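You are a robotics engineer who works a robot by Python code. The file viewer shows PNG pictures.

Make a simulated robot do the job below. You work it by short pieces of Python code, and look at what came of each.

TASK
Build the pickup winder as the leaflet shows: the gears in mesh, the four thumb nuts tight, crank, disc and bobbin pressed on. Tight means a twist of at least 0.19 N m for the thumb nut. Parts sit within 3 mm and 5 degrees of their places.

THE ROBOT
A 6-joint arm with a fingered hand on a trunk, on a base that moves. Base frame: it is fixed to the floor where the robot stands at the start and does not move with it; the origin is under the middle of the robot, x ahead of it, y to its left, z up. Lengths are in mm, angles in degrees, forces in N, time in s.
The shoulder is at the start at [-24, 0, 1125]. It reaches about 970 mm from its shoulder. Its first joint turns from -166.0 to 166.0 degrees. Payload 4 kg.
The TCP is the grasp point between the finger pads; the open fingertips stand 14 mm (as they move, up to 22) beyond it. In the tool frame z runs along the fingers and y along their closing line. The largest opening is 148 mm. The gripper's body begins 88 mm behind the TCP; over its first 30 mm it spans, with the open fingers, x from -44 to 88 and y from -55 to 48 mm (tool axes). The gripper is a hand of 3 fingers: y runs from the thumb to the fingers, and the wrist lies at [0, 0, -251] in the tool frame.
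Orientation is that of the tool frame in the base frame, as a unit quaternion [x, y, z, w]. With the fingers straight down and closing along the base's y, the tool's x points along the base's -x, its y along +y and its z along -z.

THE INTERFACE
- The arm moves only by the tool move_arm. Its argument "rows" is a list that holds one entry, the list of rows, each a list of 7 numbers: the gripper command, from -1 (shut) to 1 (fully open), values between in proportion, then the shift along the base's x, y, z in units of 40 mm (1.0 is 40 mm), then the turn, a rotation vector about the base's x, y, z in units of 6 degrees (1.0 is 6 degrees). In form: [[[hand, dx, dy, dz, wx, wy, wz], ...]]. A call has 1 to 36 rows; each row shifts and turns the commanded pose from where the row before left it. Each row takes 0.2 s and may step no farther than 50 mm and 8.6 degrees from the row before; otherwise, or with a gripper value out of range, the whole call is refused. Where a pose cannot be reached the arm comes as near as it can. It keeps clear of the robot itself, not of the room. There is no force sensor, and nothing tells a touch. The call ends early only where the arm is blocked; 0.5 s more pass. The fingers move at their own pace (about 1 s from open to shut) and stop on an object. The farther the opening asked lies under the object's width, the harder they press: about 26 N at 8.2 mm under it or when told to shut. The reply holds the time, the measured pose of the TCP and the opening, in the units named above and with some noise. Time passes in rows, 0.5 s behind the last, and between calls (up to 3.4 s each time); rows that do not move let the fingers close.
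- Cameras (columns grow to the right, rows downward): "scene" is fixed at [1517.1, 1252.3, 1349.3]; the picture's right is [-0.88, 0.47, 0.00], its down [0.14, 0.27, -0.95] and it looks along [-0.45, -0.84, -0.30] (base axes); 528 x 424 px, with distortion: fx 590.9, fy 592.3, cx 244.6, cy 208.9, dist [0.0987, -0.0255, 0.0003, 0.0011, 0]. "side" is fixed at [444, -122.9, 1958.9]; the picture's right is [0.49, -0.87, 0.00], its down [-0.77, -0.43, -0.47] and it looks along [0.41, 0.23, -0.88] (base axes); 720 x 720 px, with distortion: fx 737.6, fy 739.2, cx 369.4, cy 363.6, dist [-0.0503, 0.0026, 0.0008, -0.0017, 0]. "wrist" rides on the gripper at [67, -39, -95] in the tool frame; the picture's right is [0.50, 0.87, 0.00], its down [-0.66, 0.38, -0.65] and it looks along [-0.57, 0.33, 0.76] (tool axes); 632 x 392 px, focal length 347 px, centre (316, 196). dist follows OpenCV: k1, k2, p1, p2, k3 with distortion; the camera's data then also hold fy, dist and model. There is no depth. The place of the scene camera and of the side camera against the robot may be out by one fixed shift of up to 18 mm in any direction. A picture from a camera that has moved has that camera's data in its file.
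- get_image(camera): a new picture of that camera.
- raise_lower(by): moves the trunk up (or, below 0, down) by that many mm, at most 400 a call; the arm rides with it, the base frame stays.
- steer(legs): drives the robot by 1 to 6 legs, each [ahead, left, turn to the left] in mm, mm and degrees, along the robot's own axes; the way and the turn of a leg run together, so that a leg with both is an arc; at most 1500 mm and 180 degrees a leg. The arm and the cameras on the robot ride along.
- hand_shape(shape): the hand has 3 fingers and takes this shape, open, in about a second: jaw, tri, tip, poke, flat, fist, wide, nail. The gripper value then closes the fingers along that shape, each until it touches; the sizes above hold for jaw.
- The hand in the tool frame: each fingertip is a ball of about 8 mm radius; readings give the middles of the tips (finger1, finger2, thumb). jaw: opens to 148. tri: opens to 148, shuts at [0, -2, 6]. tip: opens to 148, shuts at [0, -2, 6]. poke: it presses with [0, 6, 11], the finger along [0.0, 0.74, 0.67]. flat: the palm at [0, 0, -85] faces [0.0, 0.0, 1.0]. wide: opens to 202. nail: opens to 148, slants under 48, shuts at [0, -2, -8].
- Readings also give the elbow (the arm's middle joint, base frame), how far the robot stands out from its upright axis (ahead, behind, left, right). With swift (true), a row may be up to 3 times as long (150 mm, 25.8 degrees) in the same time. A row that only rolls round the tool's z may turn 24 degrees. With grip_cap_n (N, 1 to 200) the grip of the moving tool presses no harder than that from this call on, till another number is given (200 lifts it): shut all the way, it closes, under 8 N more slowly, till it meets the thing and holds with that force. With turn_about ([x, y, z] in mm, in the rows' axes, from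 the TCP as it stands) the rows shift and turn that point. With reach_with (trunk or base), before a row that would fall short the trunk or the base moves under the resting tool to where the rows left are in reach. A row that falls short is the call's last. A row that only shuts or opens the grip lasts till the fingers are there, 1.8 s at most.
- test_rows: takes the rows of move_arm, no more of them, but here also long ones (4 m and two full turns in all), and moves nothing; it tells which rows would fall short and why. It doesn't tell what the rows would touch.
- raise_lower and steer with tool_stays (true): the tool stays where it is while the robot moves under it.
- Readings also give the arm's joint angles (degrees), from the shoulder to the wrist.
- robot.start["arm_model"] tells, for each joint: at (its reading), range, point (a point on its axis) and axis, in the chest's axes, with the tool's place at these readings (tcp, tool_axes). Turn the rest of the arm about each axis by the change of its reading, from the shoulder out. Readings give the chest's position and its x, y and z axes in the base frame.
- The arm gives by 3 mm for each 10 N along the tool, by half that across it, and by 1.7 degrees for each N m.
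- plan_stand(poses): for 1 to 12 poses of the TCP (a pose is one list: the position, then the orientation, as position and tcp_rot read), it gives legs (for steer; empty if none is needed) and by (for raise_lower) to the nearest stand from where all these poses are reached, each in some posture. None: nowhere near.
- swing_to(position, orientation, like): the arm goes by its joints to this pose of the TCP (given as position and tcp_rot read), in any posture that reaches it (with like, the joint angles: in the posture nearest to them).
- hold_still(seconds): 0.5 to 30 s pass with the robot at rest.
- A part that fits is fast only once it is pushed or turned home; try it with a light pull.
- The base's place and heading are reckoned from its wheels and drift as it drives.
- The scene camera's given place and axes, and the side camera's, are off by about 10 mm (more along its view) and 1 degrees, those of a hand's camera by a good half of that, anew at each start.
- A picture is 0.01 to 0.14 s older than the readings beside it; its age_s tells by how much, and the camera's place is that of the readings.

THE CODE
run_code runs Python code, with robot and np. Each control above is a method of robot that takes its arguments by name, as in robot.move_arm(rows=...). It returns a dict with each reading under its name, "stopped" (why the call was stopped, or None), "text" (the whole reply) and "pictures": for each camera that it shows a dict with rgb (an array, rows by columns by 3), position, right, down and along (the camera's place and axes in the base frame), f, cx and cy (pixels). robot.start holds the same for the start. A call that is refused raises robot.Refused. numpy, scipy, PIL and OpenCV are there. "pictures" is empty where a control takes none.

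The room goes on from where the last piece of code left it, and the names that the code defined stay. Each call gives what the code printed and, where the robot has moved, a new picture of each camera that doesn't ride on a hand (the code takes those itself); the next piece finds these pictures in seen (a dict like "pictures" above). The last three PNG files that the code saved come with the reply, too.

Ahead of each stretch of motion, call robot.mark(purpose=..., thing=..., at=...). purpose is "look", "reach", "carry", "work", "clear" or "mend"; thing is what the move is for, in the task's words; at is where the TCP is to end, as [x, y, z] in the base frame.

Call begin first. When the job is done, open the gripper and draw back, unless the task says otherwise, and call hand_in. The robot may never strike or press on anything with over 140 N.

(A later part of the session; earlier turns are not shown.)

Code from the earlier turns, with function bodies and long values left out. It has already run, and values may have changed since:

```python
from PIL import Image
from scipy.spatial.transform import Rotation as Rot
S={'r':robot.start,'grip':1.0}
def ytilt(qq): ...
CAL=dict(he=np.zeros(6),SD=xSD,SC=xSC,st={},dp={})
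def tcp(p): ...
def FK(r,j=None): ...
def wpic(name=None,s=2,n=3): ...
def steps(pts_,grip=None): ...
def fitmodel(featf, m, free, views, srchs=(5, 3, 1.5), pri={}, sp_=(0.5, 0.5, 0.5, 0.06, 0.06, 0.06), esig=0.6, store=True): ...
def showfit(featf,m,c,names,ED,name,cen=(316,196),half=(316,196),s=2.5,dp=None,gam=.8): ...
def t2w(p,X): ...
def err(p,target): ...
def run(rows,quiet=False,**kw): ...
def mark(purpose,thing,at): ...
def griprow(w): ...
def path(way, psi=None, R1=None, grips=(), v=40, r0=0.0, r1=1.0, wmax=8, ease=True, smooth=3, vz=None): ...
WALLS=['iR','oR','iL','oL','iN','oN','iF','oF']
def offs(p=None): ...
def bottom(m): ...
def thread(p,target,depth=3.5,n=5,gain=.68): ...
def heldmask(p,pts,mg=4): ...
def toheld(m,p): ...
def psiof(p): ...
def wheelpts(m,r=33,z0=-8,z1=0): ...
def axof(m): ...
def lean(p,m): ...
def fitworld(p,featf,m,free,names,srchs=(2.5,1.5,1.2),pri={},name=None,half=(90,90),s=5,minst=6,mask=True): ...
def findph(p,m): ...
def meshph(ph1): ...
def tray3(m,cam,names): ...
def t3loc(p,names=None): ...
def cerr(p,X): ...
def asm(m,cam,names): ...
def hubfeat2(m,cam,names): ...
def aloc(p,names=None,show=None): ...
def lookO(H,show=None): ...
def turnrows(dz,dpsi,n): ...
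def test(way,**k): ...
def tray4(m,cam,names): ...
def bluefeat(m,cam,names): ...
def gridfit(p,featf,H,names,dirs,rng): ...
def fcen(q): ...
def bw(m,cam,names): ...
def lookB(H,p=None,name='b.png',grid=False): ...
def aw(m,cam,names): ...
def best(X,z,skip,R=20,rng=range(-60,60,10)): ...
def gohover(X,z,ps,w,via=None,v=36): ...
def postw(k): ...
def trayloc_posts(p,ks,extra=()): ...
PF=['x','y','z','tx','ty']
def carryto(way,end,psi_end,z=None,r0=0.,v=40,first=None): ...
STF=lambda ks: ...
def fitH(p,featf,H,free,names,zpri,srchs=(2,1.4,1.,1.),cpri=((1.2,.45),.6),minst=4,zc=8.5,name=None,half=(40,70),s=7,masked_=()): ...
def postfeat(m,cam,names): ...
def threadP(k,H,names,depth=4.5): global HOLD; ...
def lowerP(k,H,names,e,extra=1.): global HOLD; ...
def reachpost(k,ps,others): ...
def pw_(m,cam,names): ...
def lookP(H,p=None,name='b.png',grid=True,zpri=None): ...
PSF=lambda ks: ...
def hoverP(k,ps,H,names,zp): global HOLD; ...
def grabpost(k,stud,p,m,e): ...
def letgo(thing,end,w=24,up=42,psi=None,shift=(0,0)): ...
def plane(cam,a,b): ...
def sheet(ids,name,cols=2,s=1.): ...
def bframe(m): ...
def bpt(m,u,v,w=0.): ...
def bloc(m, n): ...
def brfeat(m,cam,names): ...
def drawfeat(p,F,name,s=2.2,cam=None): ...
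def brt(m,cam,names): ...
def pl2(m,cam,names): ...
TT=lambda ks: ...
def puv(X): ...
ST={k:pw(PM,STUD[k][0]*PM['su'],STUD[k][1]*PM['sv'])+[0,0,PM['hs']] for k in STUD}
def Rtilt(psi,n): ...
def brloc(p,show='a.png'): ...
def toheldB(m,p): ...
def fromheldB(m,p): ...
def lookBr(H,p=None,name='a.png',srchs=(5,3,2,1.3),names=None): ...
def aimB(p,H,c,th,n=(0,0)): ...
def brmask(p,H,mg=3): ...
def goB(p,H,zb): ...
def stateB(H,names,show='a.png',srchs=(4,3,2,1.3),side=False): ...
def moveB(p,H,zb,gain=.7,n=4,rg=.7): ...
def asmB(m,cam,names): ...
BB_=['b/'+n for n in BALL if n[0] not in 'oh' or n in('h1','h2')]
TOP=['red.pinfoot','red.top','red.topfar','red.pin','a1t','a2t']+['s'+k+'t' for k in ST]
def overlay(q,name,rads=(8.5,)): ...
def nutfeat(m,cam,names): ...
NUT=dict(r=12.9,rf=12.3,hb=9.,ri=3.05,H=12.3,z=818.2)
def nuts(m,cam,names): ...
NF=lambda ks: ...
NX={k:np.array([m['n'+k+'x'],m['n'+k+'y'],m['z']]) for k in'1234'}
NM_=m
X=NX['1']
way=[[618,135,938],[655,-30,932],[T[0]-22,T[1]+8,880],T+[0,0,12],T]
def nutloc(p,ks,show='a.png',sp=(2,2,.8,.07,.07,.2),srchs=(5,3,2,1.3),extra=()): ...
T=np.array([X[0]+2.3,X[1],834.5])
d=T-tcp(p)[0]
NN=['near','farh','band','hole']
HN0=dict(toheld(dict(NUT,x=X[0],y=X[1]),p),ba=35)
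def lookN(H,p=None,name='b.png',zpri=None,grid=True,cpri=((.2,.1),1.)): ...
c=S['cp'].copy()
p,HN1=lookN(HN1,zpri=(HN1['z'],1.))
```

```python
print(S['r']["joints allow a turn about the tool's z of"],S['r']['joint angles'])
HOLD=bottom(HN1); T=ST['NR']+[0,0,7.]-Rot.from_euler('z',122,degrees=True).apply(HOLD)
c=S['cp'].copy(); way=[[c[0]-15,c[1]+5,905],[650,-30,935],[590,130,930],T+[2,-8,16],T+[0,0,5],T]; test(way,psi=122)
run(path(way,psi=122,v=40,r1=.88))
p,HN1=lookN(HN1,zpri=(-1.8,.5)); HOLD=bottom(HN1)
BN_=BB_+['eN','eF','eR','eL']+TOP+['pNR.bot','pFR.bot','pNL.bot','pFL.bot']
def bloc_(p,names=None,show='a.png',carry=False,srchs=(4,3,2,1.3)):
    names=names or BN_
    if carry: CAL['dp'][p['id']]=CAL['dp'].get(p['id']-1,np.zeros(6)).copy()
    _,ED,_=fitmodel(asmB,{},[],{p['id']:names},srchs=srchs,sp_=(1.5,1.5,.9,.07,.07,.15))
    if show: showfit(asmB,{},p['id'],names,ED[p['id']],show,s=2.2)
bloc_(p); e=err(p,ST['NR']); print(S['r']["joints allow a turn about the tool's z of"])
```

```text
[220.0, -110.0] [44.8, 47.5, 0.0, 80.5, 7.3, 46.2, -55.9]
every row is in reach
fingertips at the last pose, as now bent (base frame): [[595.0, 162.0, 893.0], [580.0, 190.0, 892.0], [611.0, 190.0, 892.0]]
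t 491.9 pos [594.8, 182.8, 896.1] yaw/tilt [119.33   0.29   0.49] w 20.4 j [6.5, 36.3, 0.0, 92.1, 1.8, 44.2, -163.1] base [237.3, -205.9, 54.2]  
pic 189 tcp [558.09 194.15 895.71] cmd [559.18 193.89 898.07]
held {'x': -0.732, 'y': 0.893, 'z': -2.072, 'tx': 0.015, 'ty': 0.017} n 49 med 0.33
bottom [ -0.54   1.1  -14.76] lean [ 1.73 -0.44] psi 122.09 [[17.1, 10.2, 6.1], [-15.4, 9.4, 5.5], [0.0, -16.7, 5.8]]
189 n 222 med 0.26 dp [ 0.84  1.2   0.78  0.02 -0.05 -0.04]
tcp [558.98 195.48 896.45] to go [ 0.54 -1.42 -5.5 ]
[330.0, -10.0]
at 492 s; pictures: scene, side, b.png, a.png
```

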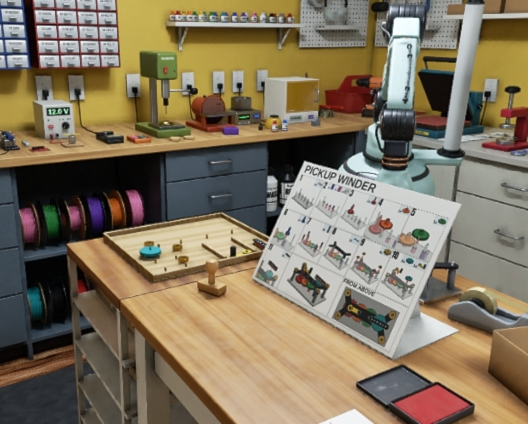

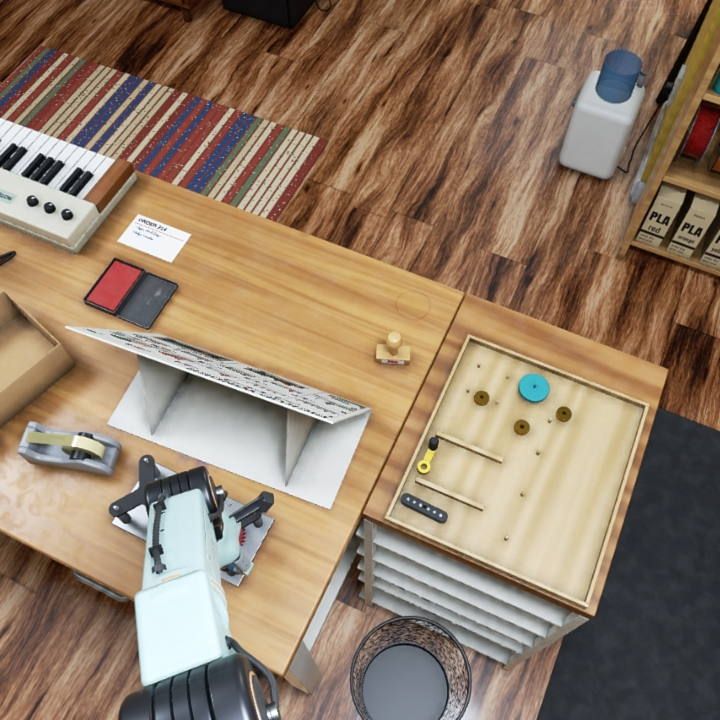

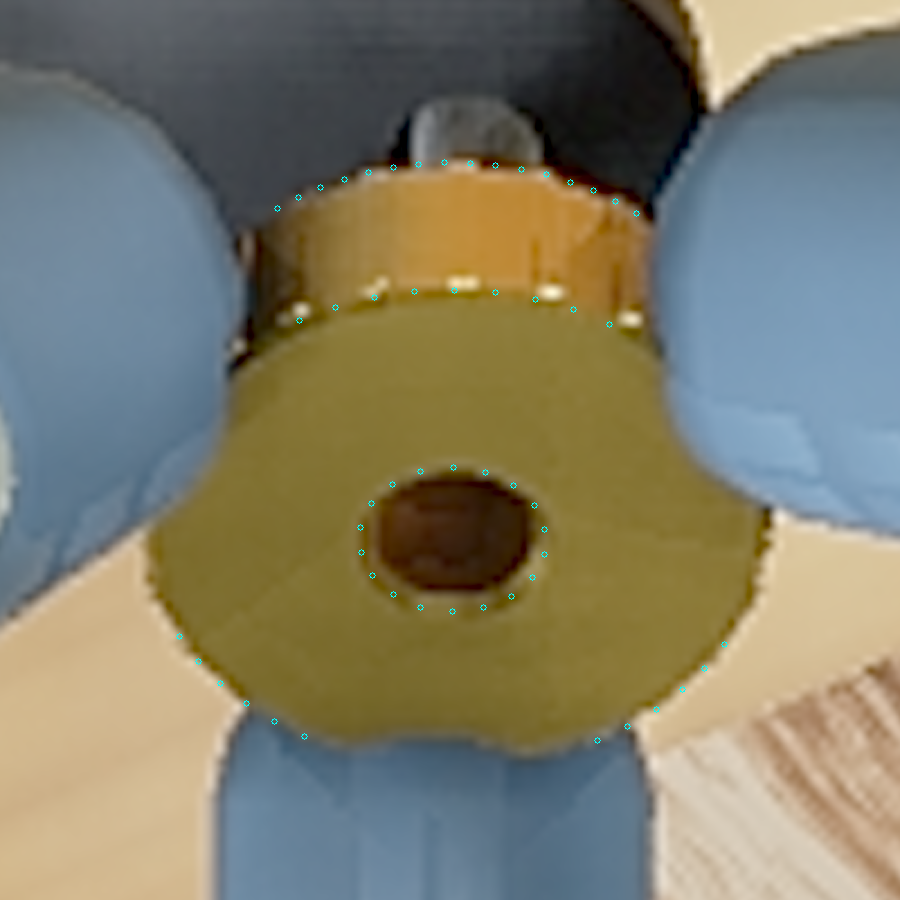

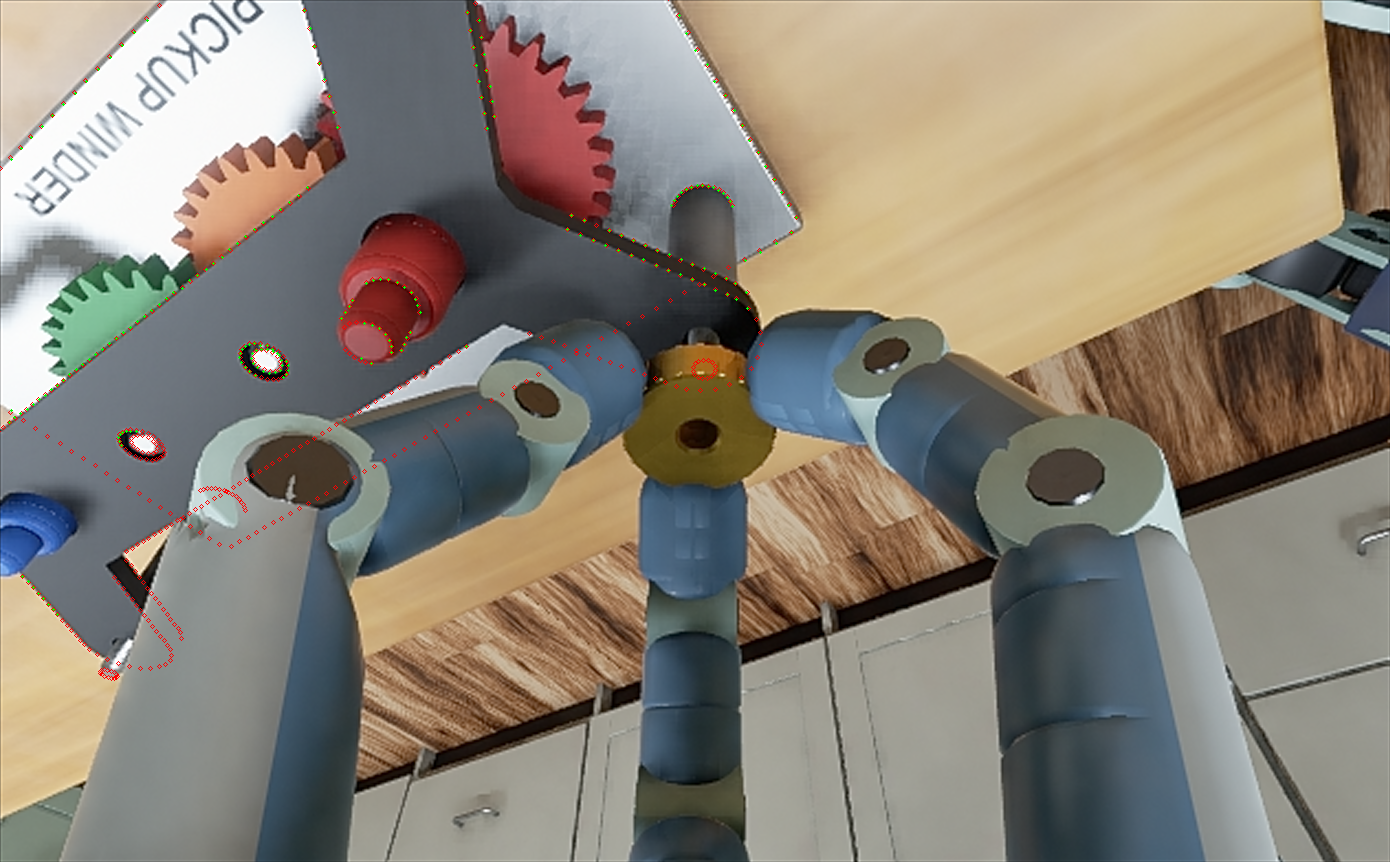

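```python
o0=offs(p).copy(); thread(p,ST['NR'],depth=4,n=5,gain=.65)
p,HN2=lookN(HN1,zpri=(HN1['z'],.7)); HOLD=bottom(HN2); bloc_(p,carry=True); e=err(p,ST['NR']); print('off',offs(p),'before',o0)
```

```text
t 493.4 pos [595.3, 181.0, 887.5] yaw/tilt [119.33   0.19   0.55] w 21.0 j [6.6, 37.2, 0.0, 92.0, 1.9, 43.4, -163.2] base [237.3, -205.9, 54.2]  
pic 190 tcp [558.77 193.52 887.21] cmd [559.54 192.97 888.57]
held {'x': -0.383, 'y': 1.298, 'z': -2.263, 'tx': 0.021, 'ty': 0.018} n 46 med 0.25
bottom [ -0.12   1.53 -14.95] lean [ 1.98 -0.66] psi 122.03 [[17.1, 10.2, 6.1], [-13.8, 9.0, 6.1], [0.5, -16.6, 5.5]]
190 n 181 med 0.31 dp [ 1.    1.34  0.66  0.02 -0.02  0.04]
tcp [559.71 194.9  887.85] to go [ 0.4  -0.96  3.28]
off [ 0.18  1.93 -0.72] before [-0.2   1.59 -1.62]
at 493 s; pictures: scene, side, b.png, a.png
```

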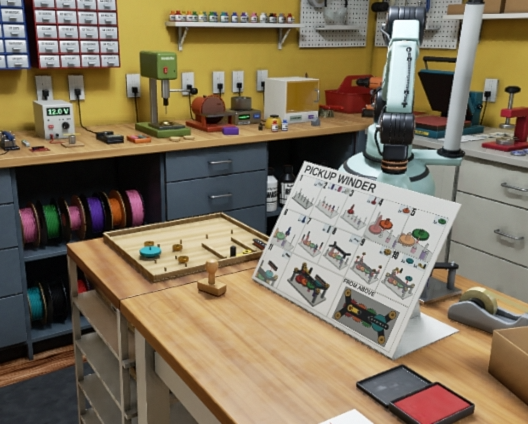

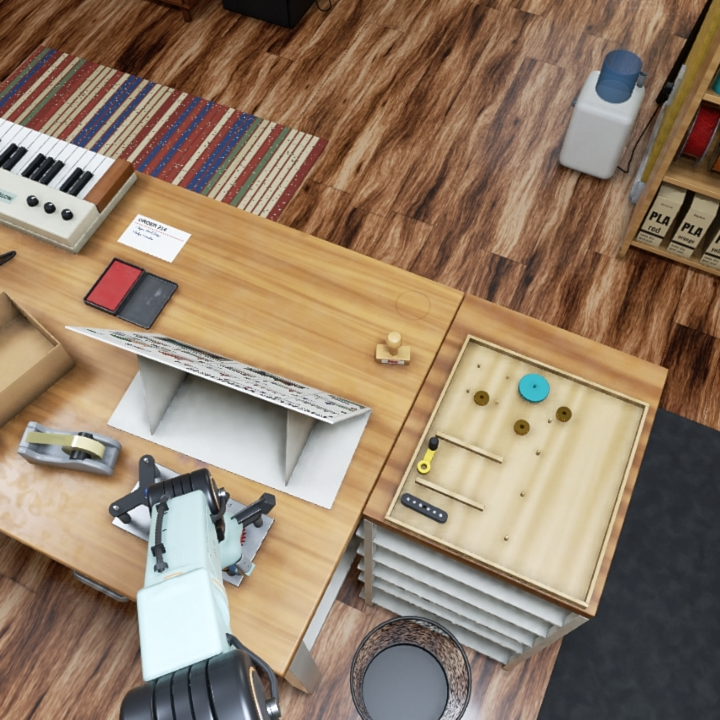

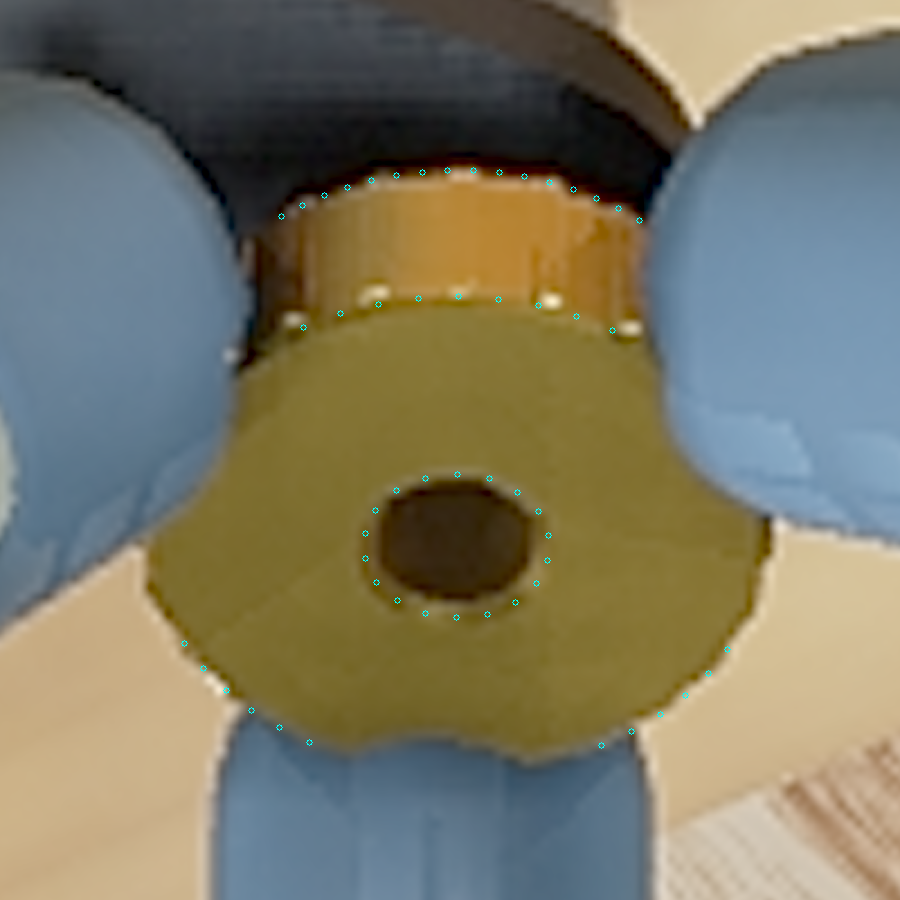

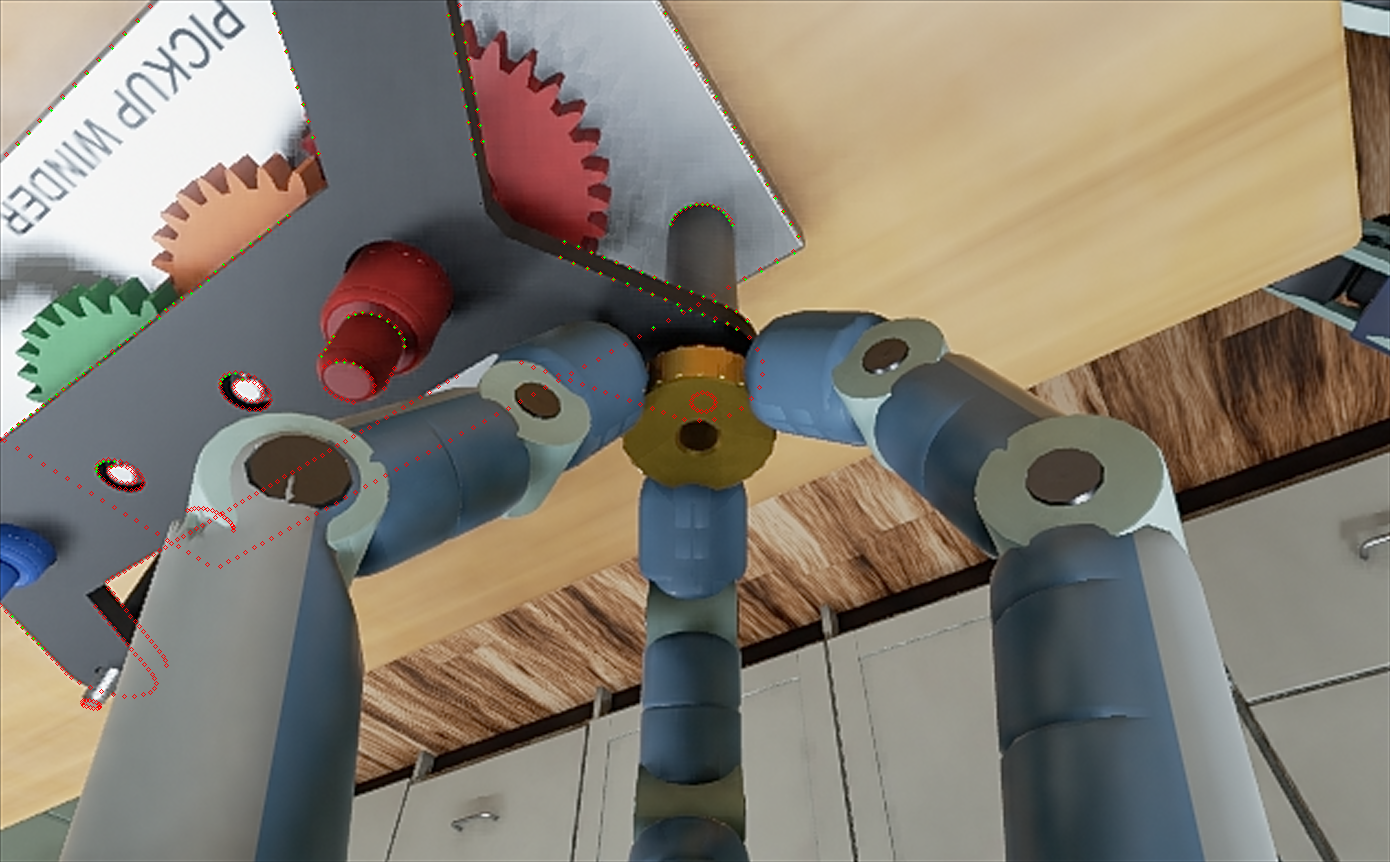

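```python
import inspect
p=wpic('a.png')
```

```text
pic 191 tcp [558.77 193.52 887.21] cmd [559.54 192.97 888.57]
at 493 s; pictures: a.png
```

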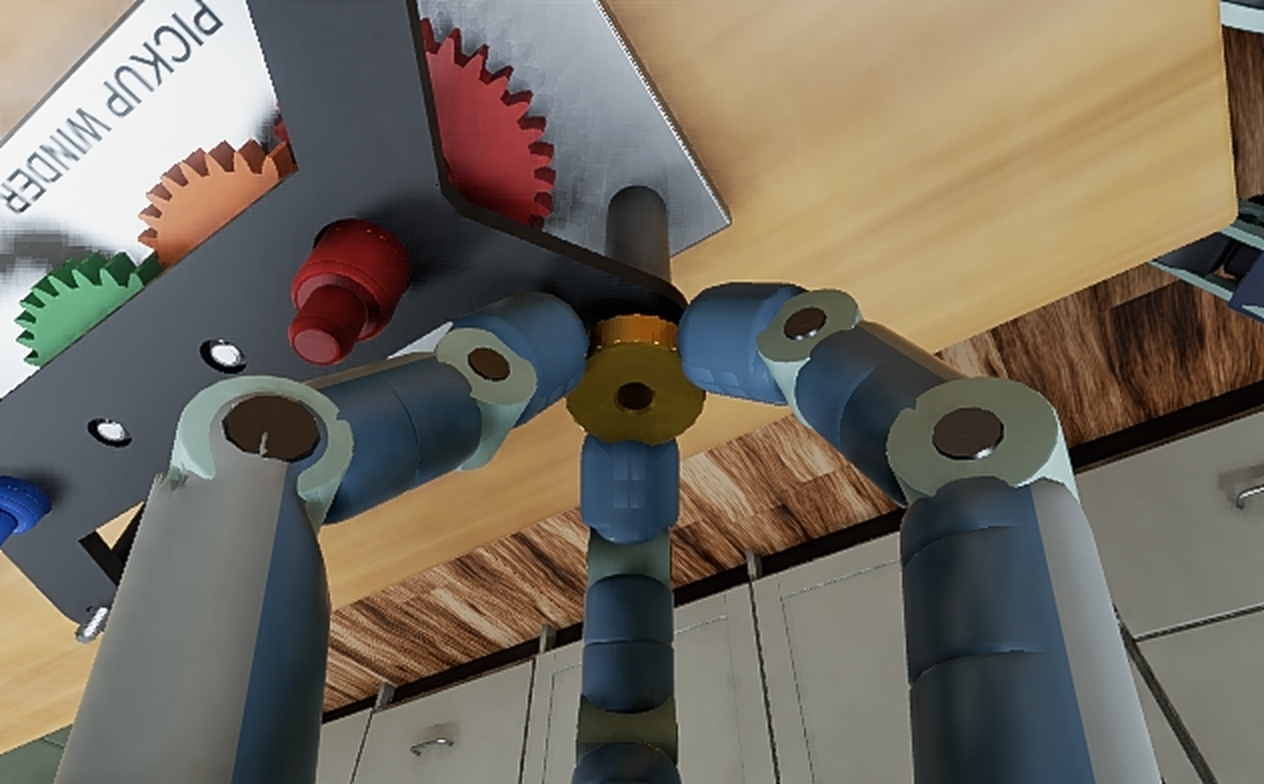

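```python
print(HN2, BN_)
bloc_(p,carry=True)
p,Hn=lookN(HN2,p,grid=False)
HOLD=bottom(Hn); print(HOLD, t2w(p,HOLD), ST)
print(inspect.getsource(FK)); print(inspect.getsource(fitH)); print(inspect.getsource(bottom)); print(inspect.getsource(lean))
```

```text
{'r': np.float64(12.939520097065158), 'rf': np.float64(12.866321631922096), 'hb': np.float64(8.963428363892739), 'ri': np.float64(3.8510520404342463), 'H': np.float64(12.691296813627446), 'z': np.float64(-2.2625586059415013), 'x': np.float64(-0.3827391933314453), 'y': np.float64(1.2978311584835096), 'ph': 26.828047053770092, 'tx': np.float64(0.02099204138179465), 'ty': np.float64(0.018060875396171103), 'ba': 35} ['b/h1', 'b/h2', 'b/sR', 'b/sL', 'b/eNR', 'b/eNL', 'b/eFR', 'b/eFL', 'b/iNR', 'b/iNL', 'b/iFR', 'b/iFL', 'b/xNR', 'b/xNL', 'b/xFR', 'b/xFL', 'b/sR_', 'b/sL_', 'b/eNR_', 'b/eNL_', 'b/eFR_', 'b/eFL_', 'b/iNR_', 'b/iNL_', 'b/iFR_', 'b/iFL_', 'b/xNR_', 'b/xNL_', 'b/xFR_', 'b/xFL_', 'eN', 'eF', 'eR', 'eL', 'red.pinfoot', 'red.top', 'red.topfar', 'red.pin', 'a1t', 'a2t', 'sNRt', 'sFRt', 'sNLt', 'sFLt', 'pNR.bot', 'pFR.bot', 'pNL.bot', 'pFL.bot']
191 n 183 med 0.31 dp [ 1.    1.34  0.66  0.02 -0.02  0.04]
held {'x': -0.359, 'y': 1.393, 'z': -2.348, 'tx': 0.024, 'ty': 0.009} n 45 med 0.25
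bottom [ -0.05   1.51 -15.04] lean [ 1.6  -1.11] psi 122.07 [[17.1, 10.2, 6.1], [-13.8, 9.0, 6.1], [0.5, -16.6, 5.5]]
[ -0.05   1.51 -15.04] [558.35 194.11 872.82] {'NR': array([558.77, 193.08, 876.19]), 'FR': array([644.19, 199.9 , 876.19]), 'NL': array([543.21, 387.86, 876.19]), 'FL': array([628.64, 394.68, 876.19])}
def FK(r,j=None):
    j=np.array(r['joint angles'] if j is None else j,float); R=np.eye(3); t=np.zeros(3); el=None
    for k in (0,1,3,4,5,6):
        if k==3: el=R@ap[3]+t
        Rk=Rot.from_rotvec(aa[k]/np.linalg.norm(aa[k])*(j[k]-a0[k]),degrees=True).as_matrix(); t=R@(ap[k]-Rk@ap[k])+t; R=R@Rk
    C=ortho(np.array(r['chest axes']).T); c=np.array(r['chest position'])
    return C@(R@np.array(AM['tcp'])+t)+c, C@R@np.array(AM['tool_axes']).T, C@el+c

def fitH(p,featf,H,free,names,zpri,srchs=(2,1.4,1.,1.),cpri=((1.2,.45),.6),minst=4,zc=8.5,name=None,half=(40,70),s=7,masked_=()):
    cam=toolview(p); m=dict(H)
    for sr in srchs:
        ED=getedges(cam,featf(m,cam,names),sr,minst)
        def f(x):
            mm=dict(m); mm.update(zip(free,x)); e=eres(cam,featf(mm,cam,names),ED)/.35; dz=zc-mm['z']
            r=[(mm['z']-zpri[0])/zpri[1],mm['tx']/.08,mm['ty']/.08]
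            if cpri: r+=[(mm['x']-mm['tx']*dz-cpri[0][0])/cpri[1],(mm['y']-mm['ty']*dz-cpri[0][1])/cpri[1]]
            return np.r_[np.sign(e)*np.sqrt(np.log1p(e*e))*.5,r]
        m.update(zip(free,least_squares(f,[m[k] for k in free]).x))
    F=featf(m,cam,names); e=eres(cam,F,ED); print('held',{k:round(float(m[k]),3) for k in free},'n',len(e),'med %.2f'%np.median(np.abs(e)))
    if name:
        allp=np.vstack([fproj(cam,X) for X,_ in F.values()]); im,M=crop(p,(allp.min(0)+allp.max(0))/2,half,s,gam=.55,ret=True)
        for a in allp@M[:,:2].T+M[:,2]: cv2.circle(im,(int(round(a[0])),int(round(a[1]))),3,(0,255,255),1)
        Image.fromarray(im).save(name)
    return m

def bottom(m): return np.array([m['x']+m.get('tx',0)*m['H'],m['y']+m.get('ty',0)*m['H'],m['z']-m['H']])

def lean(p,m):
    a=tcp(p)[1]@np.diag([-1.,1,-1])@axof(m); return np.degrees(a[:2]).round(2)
at 493 s; pictures: a.png, b.png
```

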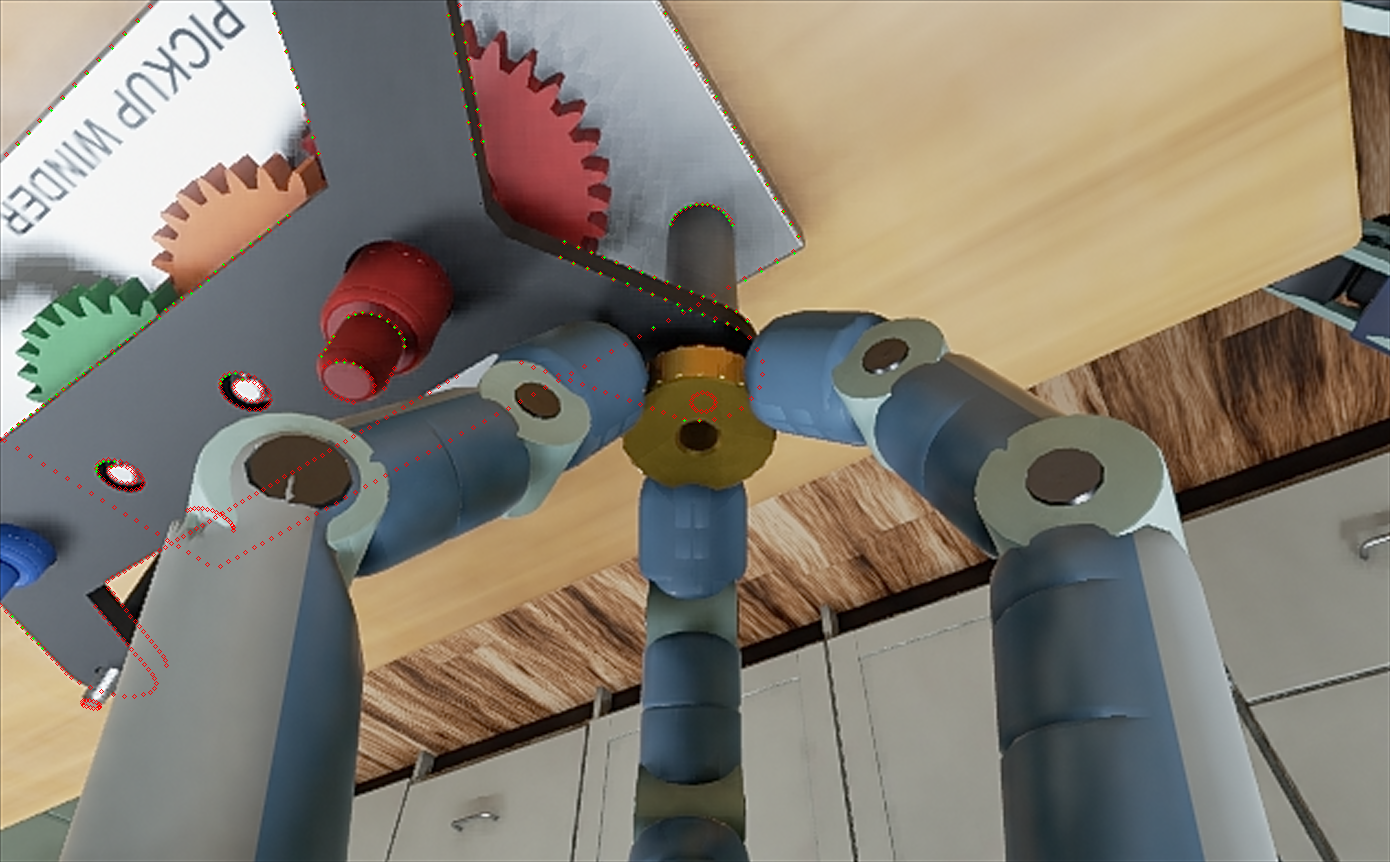

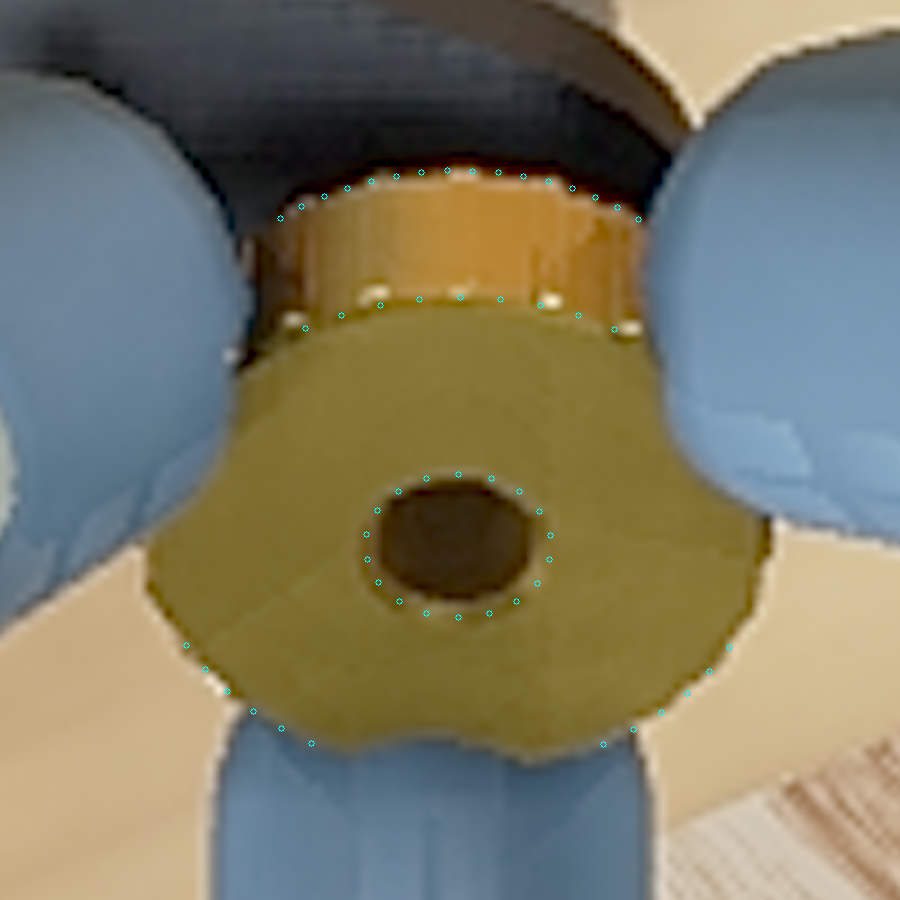

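```python
def rollrows(deg,cen=(0,0),d=(0,0,0),step=22,grip=None):
    # roll by deg (minus = clockwise from above) about the point cen (hand axes), shifting by d on the way
    n=int(np.ceil(abs(deg)/step)); ps=ytilt(S['cR'].as_quat())[0]; rows=[]; c=np.array([cen[0],cen[1],0.]); Rz=lambda a:Rot.from_euler('z',a,degrees=True)
    for i in range(n):
        a,b=ps+deg*i/n,ps+deg*(i+1)/n; s=Rz(a).apply(c)-Rz(b).apply(c)+np.array(d,float)/n
        rows.append([S['grip'] if grip is None else grip,*(s/40).tolist(),0,0,deg/n/6])
    return rows
print(ytilt(S['cR'].as_quat()))
mark('work','thumb nut',[558.8,193.1,886])
run(steps([S['cp']+[.15,-.4,-1.],S['cp']+[.3,-.7,-2.]]))
p=wpic(); bloc_(p,carry=True); p,Hn=lookN(Hn,p,grid=False); print(t2w(p,bottom(Hn)),offs(p))
```

```text
[122.   0.  -0.]
t 494.2 pos [595.6, 180.7, 887.6] yaw/tilt [119.23   0.29   0.49] w 21.0 j [6.6, 37.3, 0.0, 92.2, 1.9, 43.1, -163.2] base [237.4, -205.9, 54.2]  
pic 192 tcp [558.64 193.33 886.2 ] cmd [559.84 192.27 886.57]
192 n 183 med 0.31 dp [ 0.96  1.29  0.3   0.02 -0.05  0.1 ]
held {'x': -0.281, 'y': 1.17, 'z': -2.332, 'tx': 0.023, 'ty': 0.017} n 44 med 0.27
bottom [  0.02   1.39 -15.02] lean [ 1.92 -0.86] psi 122.03 [[17.1, 10.2, 6.1], [-13.8, 9.0, 6.1], [0.5, -16.6, 5.5]]
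[558.27 193.92 871.43] [-0.29  2.31 -0.13]
at 494 s; pictures: scene, side, a.png, b.png
```

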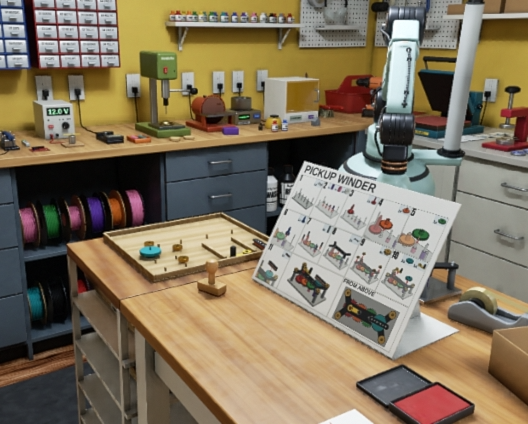

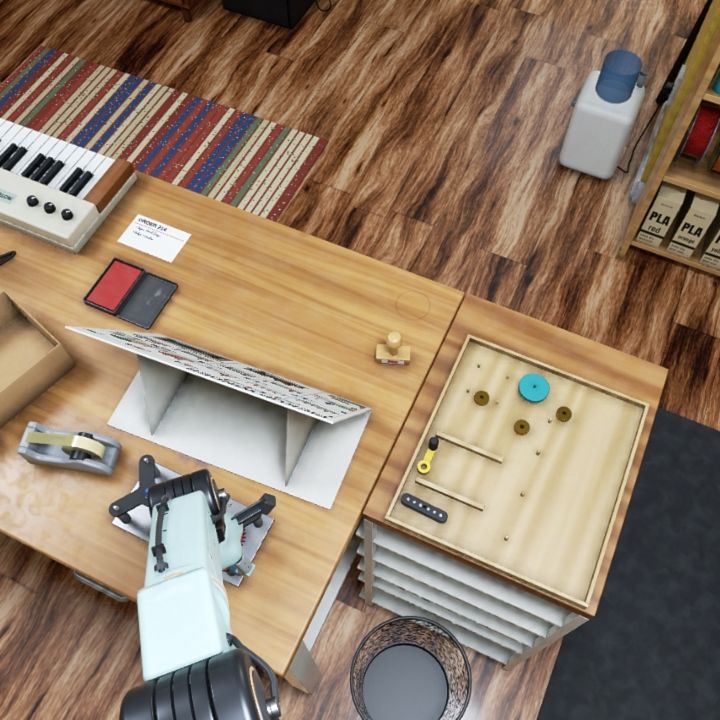

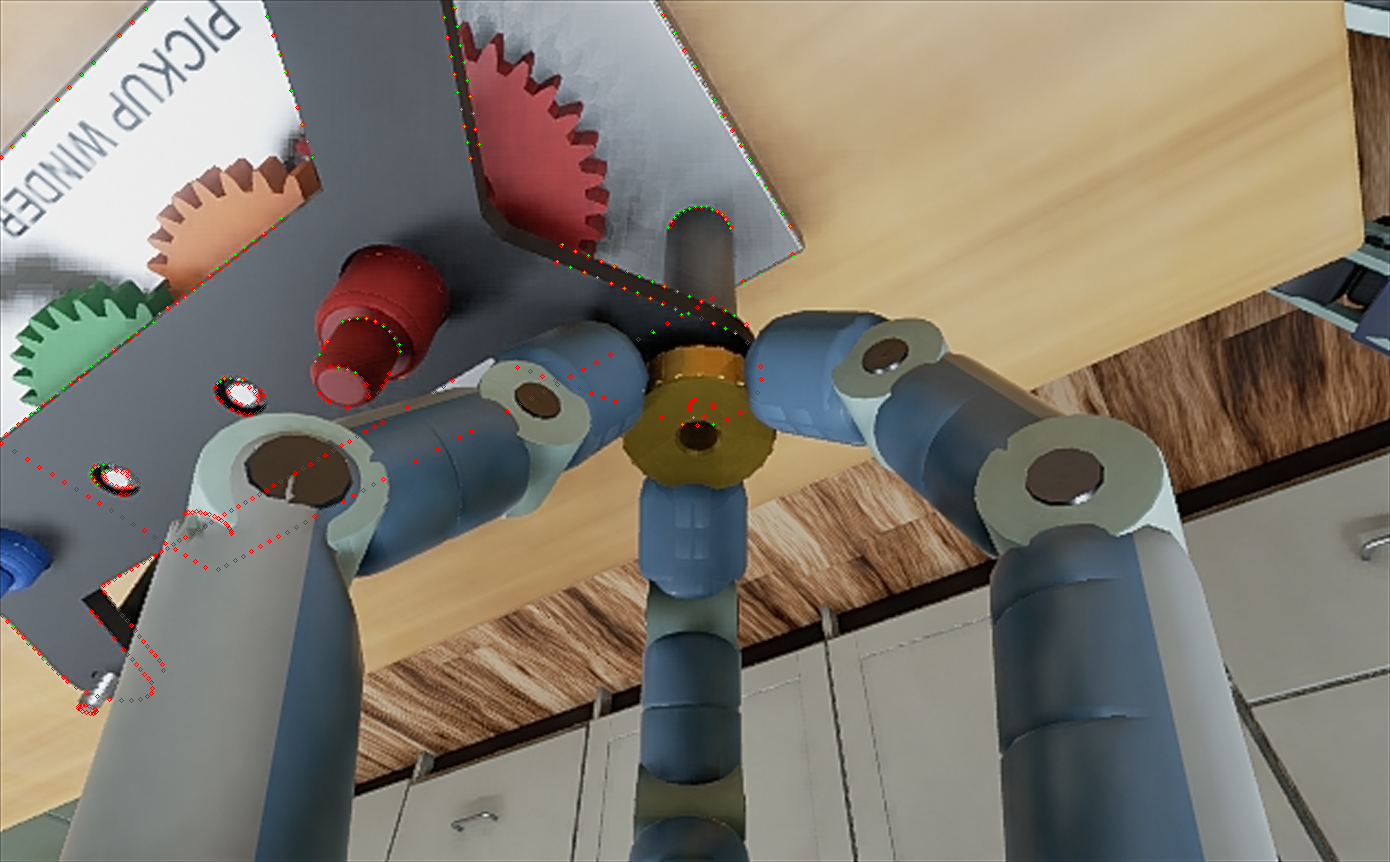

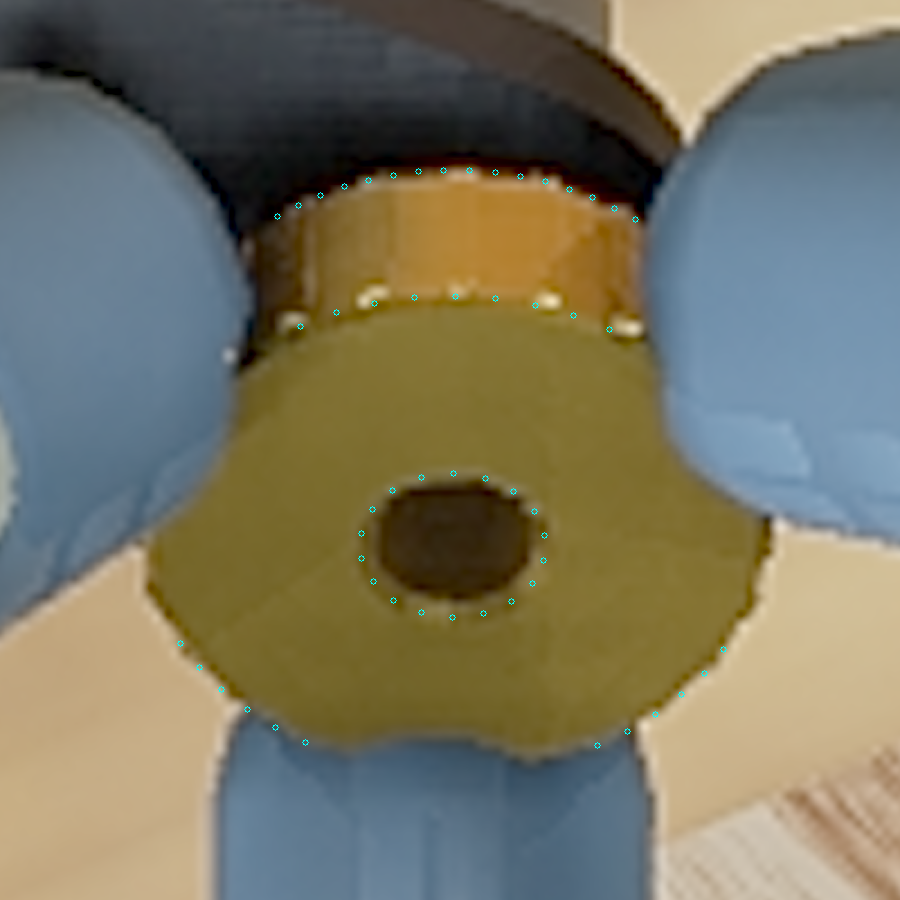

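```python
r=run(rollrows(-110,cen=(-.1,1.3),d=(0,-.3,-1.2),step=20),swift=True)
p=wpic(); bloc_(p,carry=True); p,Hn=lookN(Hn,p,grid=False); print(t2w(p,bottom(Hn)),offs(p))
```

```text
t 495.9 pos [595.7, 179.1, 884.7] yaw/tilt [ 8.83  0.14 -0.33] w 20.6 j [6.4, 36.9, 0.0, 93.2, 1.1, 42.1, -52.1] base [237.4, -205.9, 54.2]  
pic 193 tcp [557.88 191.17 884.29] cmd [559.15 189.94 885.37]
193 n 217 med 0.19 dp [-0.09  1.29  1.19  0.02 -0.03 -0.06]
held {'x': 0.787, 'y': 0.73, 'z': -2.147, 'tx': 0.022, 'ty': 0.018} n 48 med 0.30
bottom [  1.06   0.96 -14.84] lean [-1.34 -1.42] psi 11.58 [[15.4, 9.9, 4.6], [-16.6, 8.3, 5.6], [-0.3, -17.8, 5.0]]
[558.77 193.61 870.7 ] [-1.32  2.47  0.15]
at 496 s; pictures: scene, side, a.png, b.png
```

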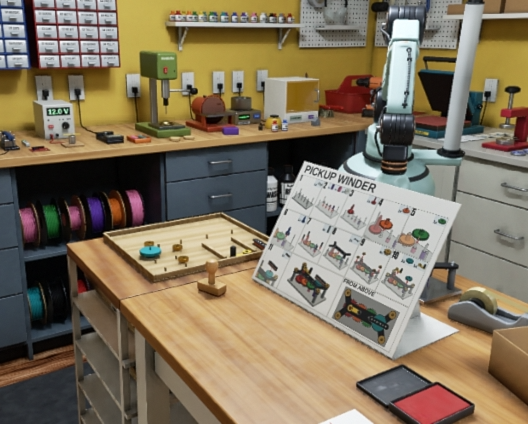

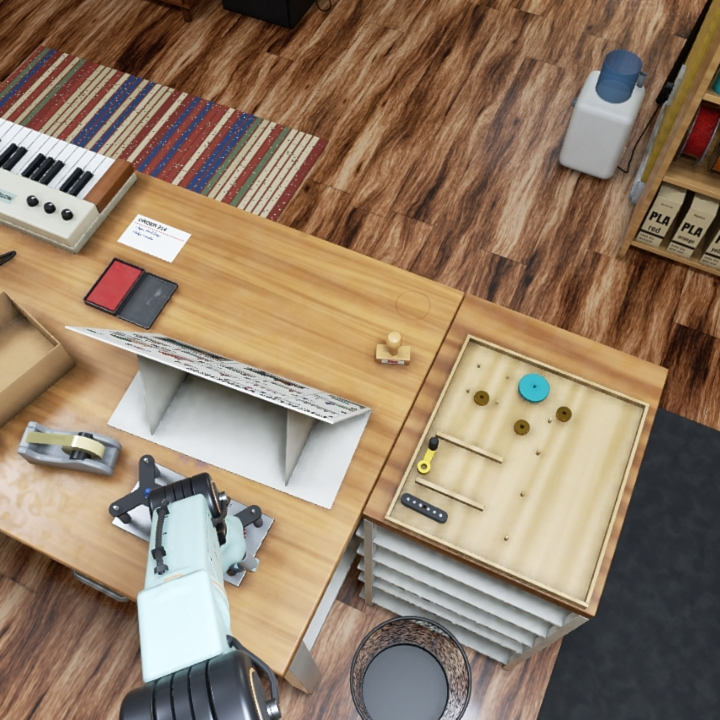

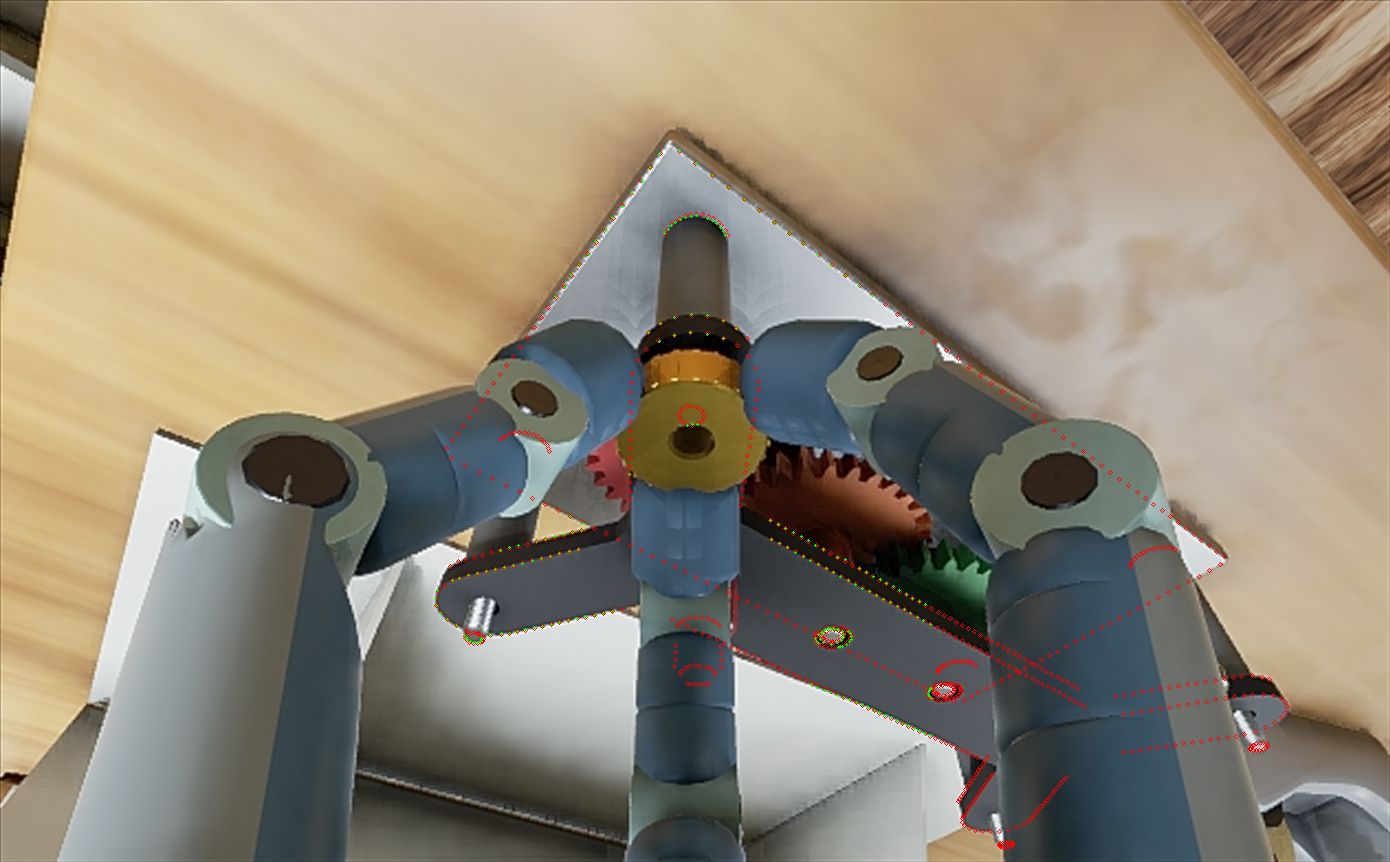

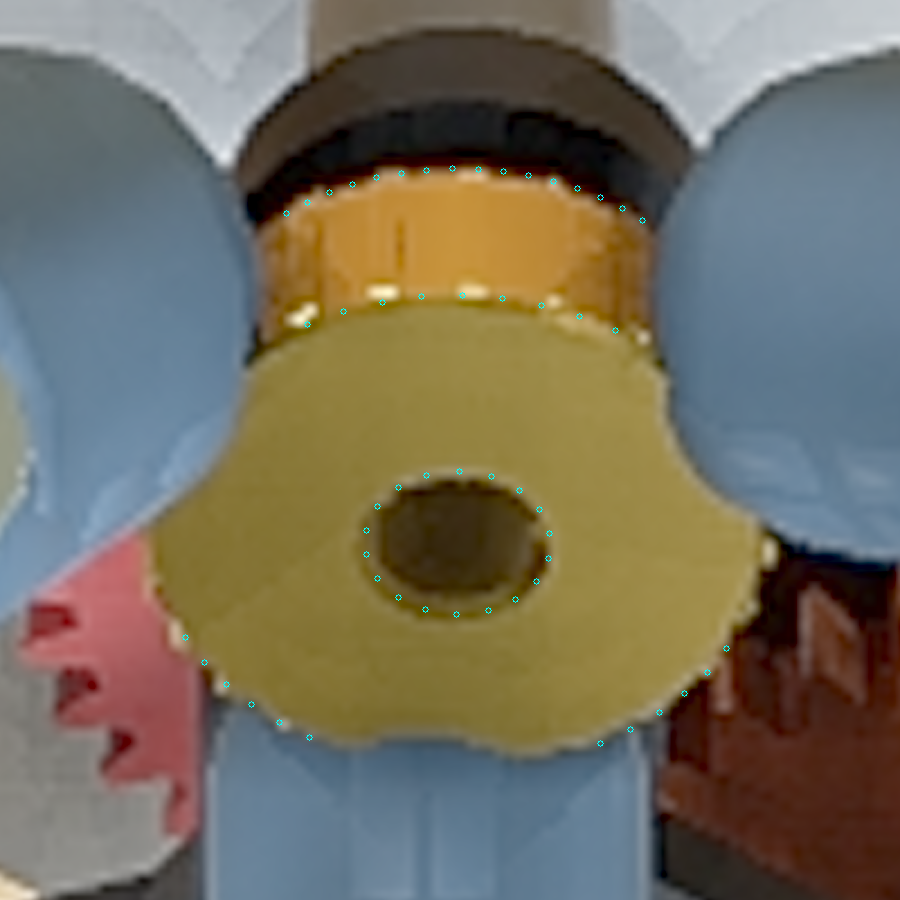

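```python
r=run(rollrows(-216,cen=(.4,.8),d=(0,0,-1.2),step=22),swift=True)
p=wpic(); bloc_(p,carry=True); p,Hn=lookN(Hn,p,grid=False); print(t2w(p,bottom(Hn)),offs(p))
```

```text
t 498.3 pos [596.3, 180.3, 885.1] yaw/tilt [153.18   0.13   0.56] w 21.3 j [6.6, 37.5, 0.0, 92.3, 1.9, 43.0, 162.7] base [237.3, -205.9, 54.2]  
pic 194 tcp [558.22 192.37 883.69] cmd [560.07 191.38 884.17]
code121:7: RuntimeWarning: invalid value encountered in arccos
  A=lambda c,r,a:(circ(c,r,az+a,nz),circ(c,r,az+a+1,nz)); o=np.degrees(np.arccos(m['r']/d))
194 n 190 med 0.24 dp [ 1.33  1.5   0.87 -0.08  0.02 -0.02]
held {'x': 0.529, 'y': 0.955, 'z': -1.729, 'tx': -0.027, 'ty': -0.009} n 45 med 0.21
bottom [  0.18   0.85 -14.42] lean [-1.07  0.2 ] psi 155.99 [[16.3, 9.4, 5.2], [-14.6, 9.6, 6.0], [0.0, -17.2, 4.4]]
[558.8  193.14 870.17] [-0.62  2.46  0.41]
at 498 s; pictures: scene, side, a.png, b.png
```

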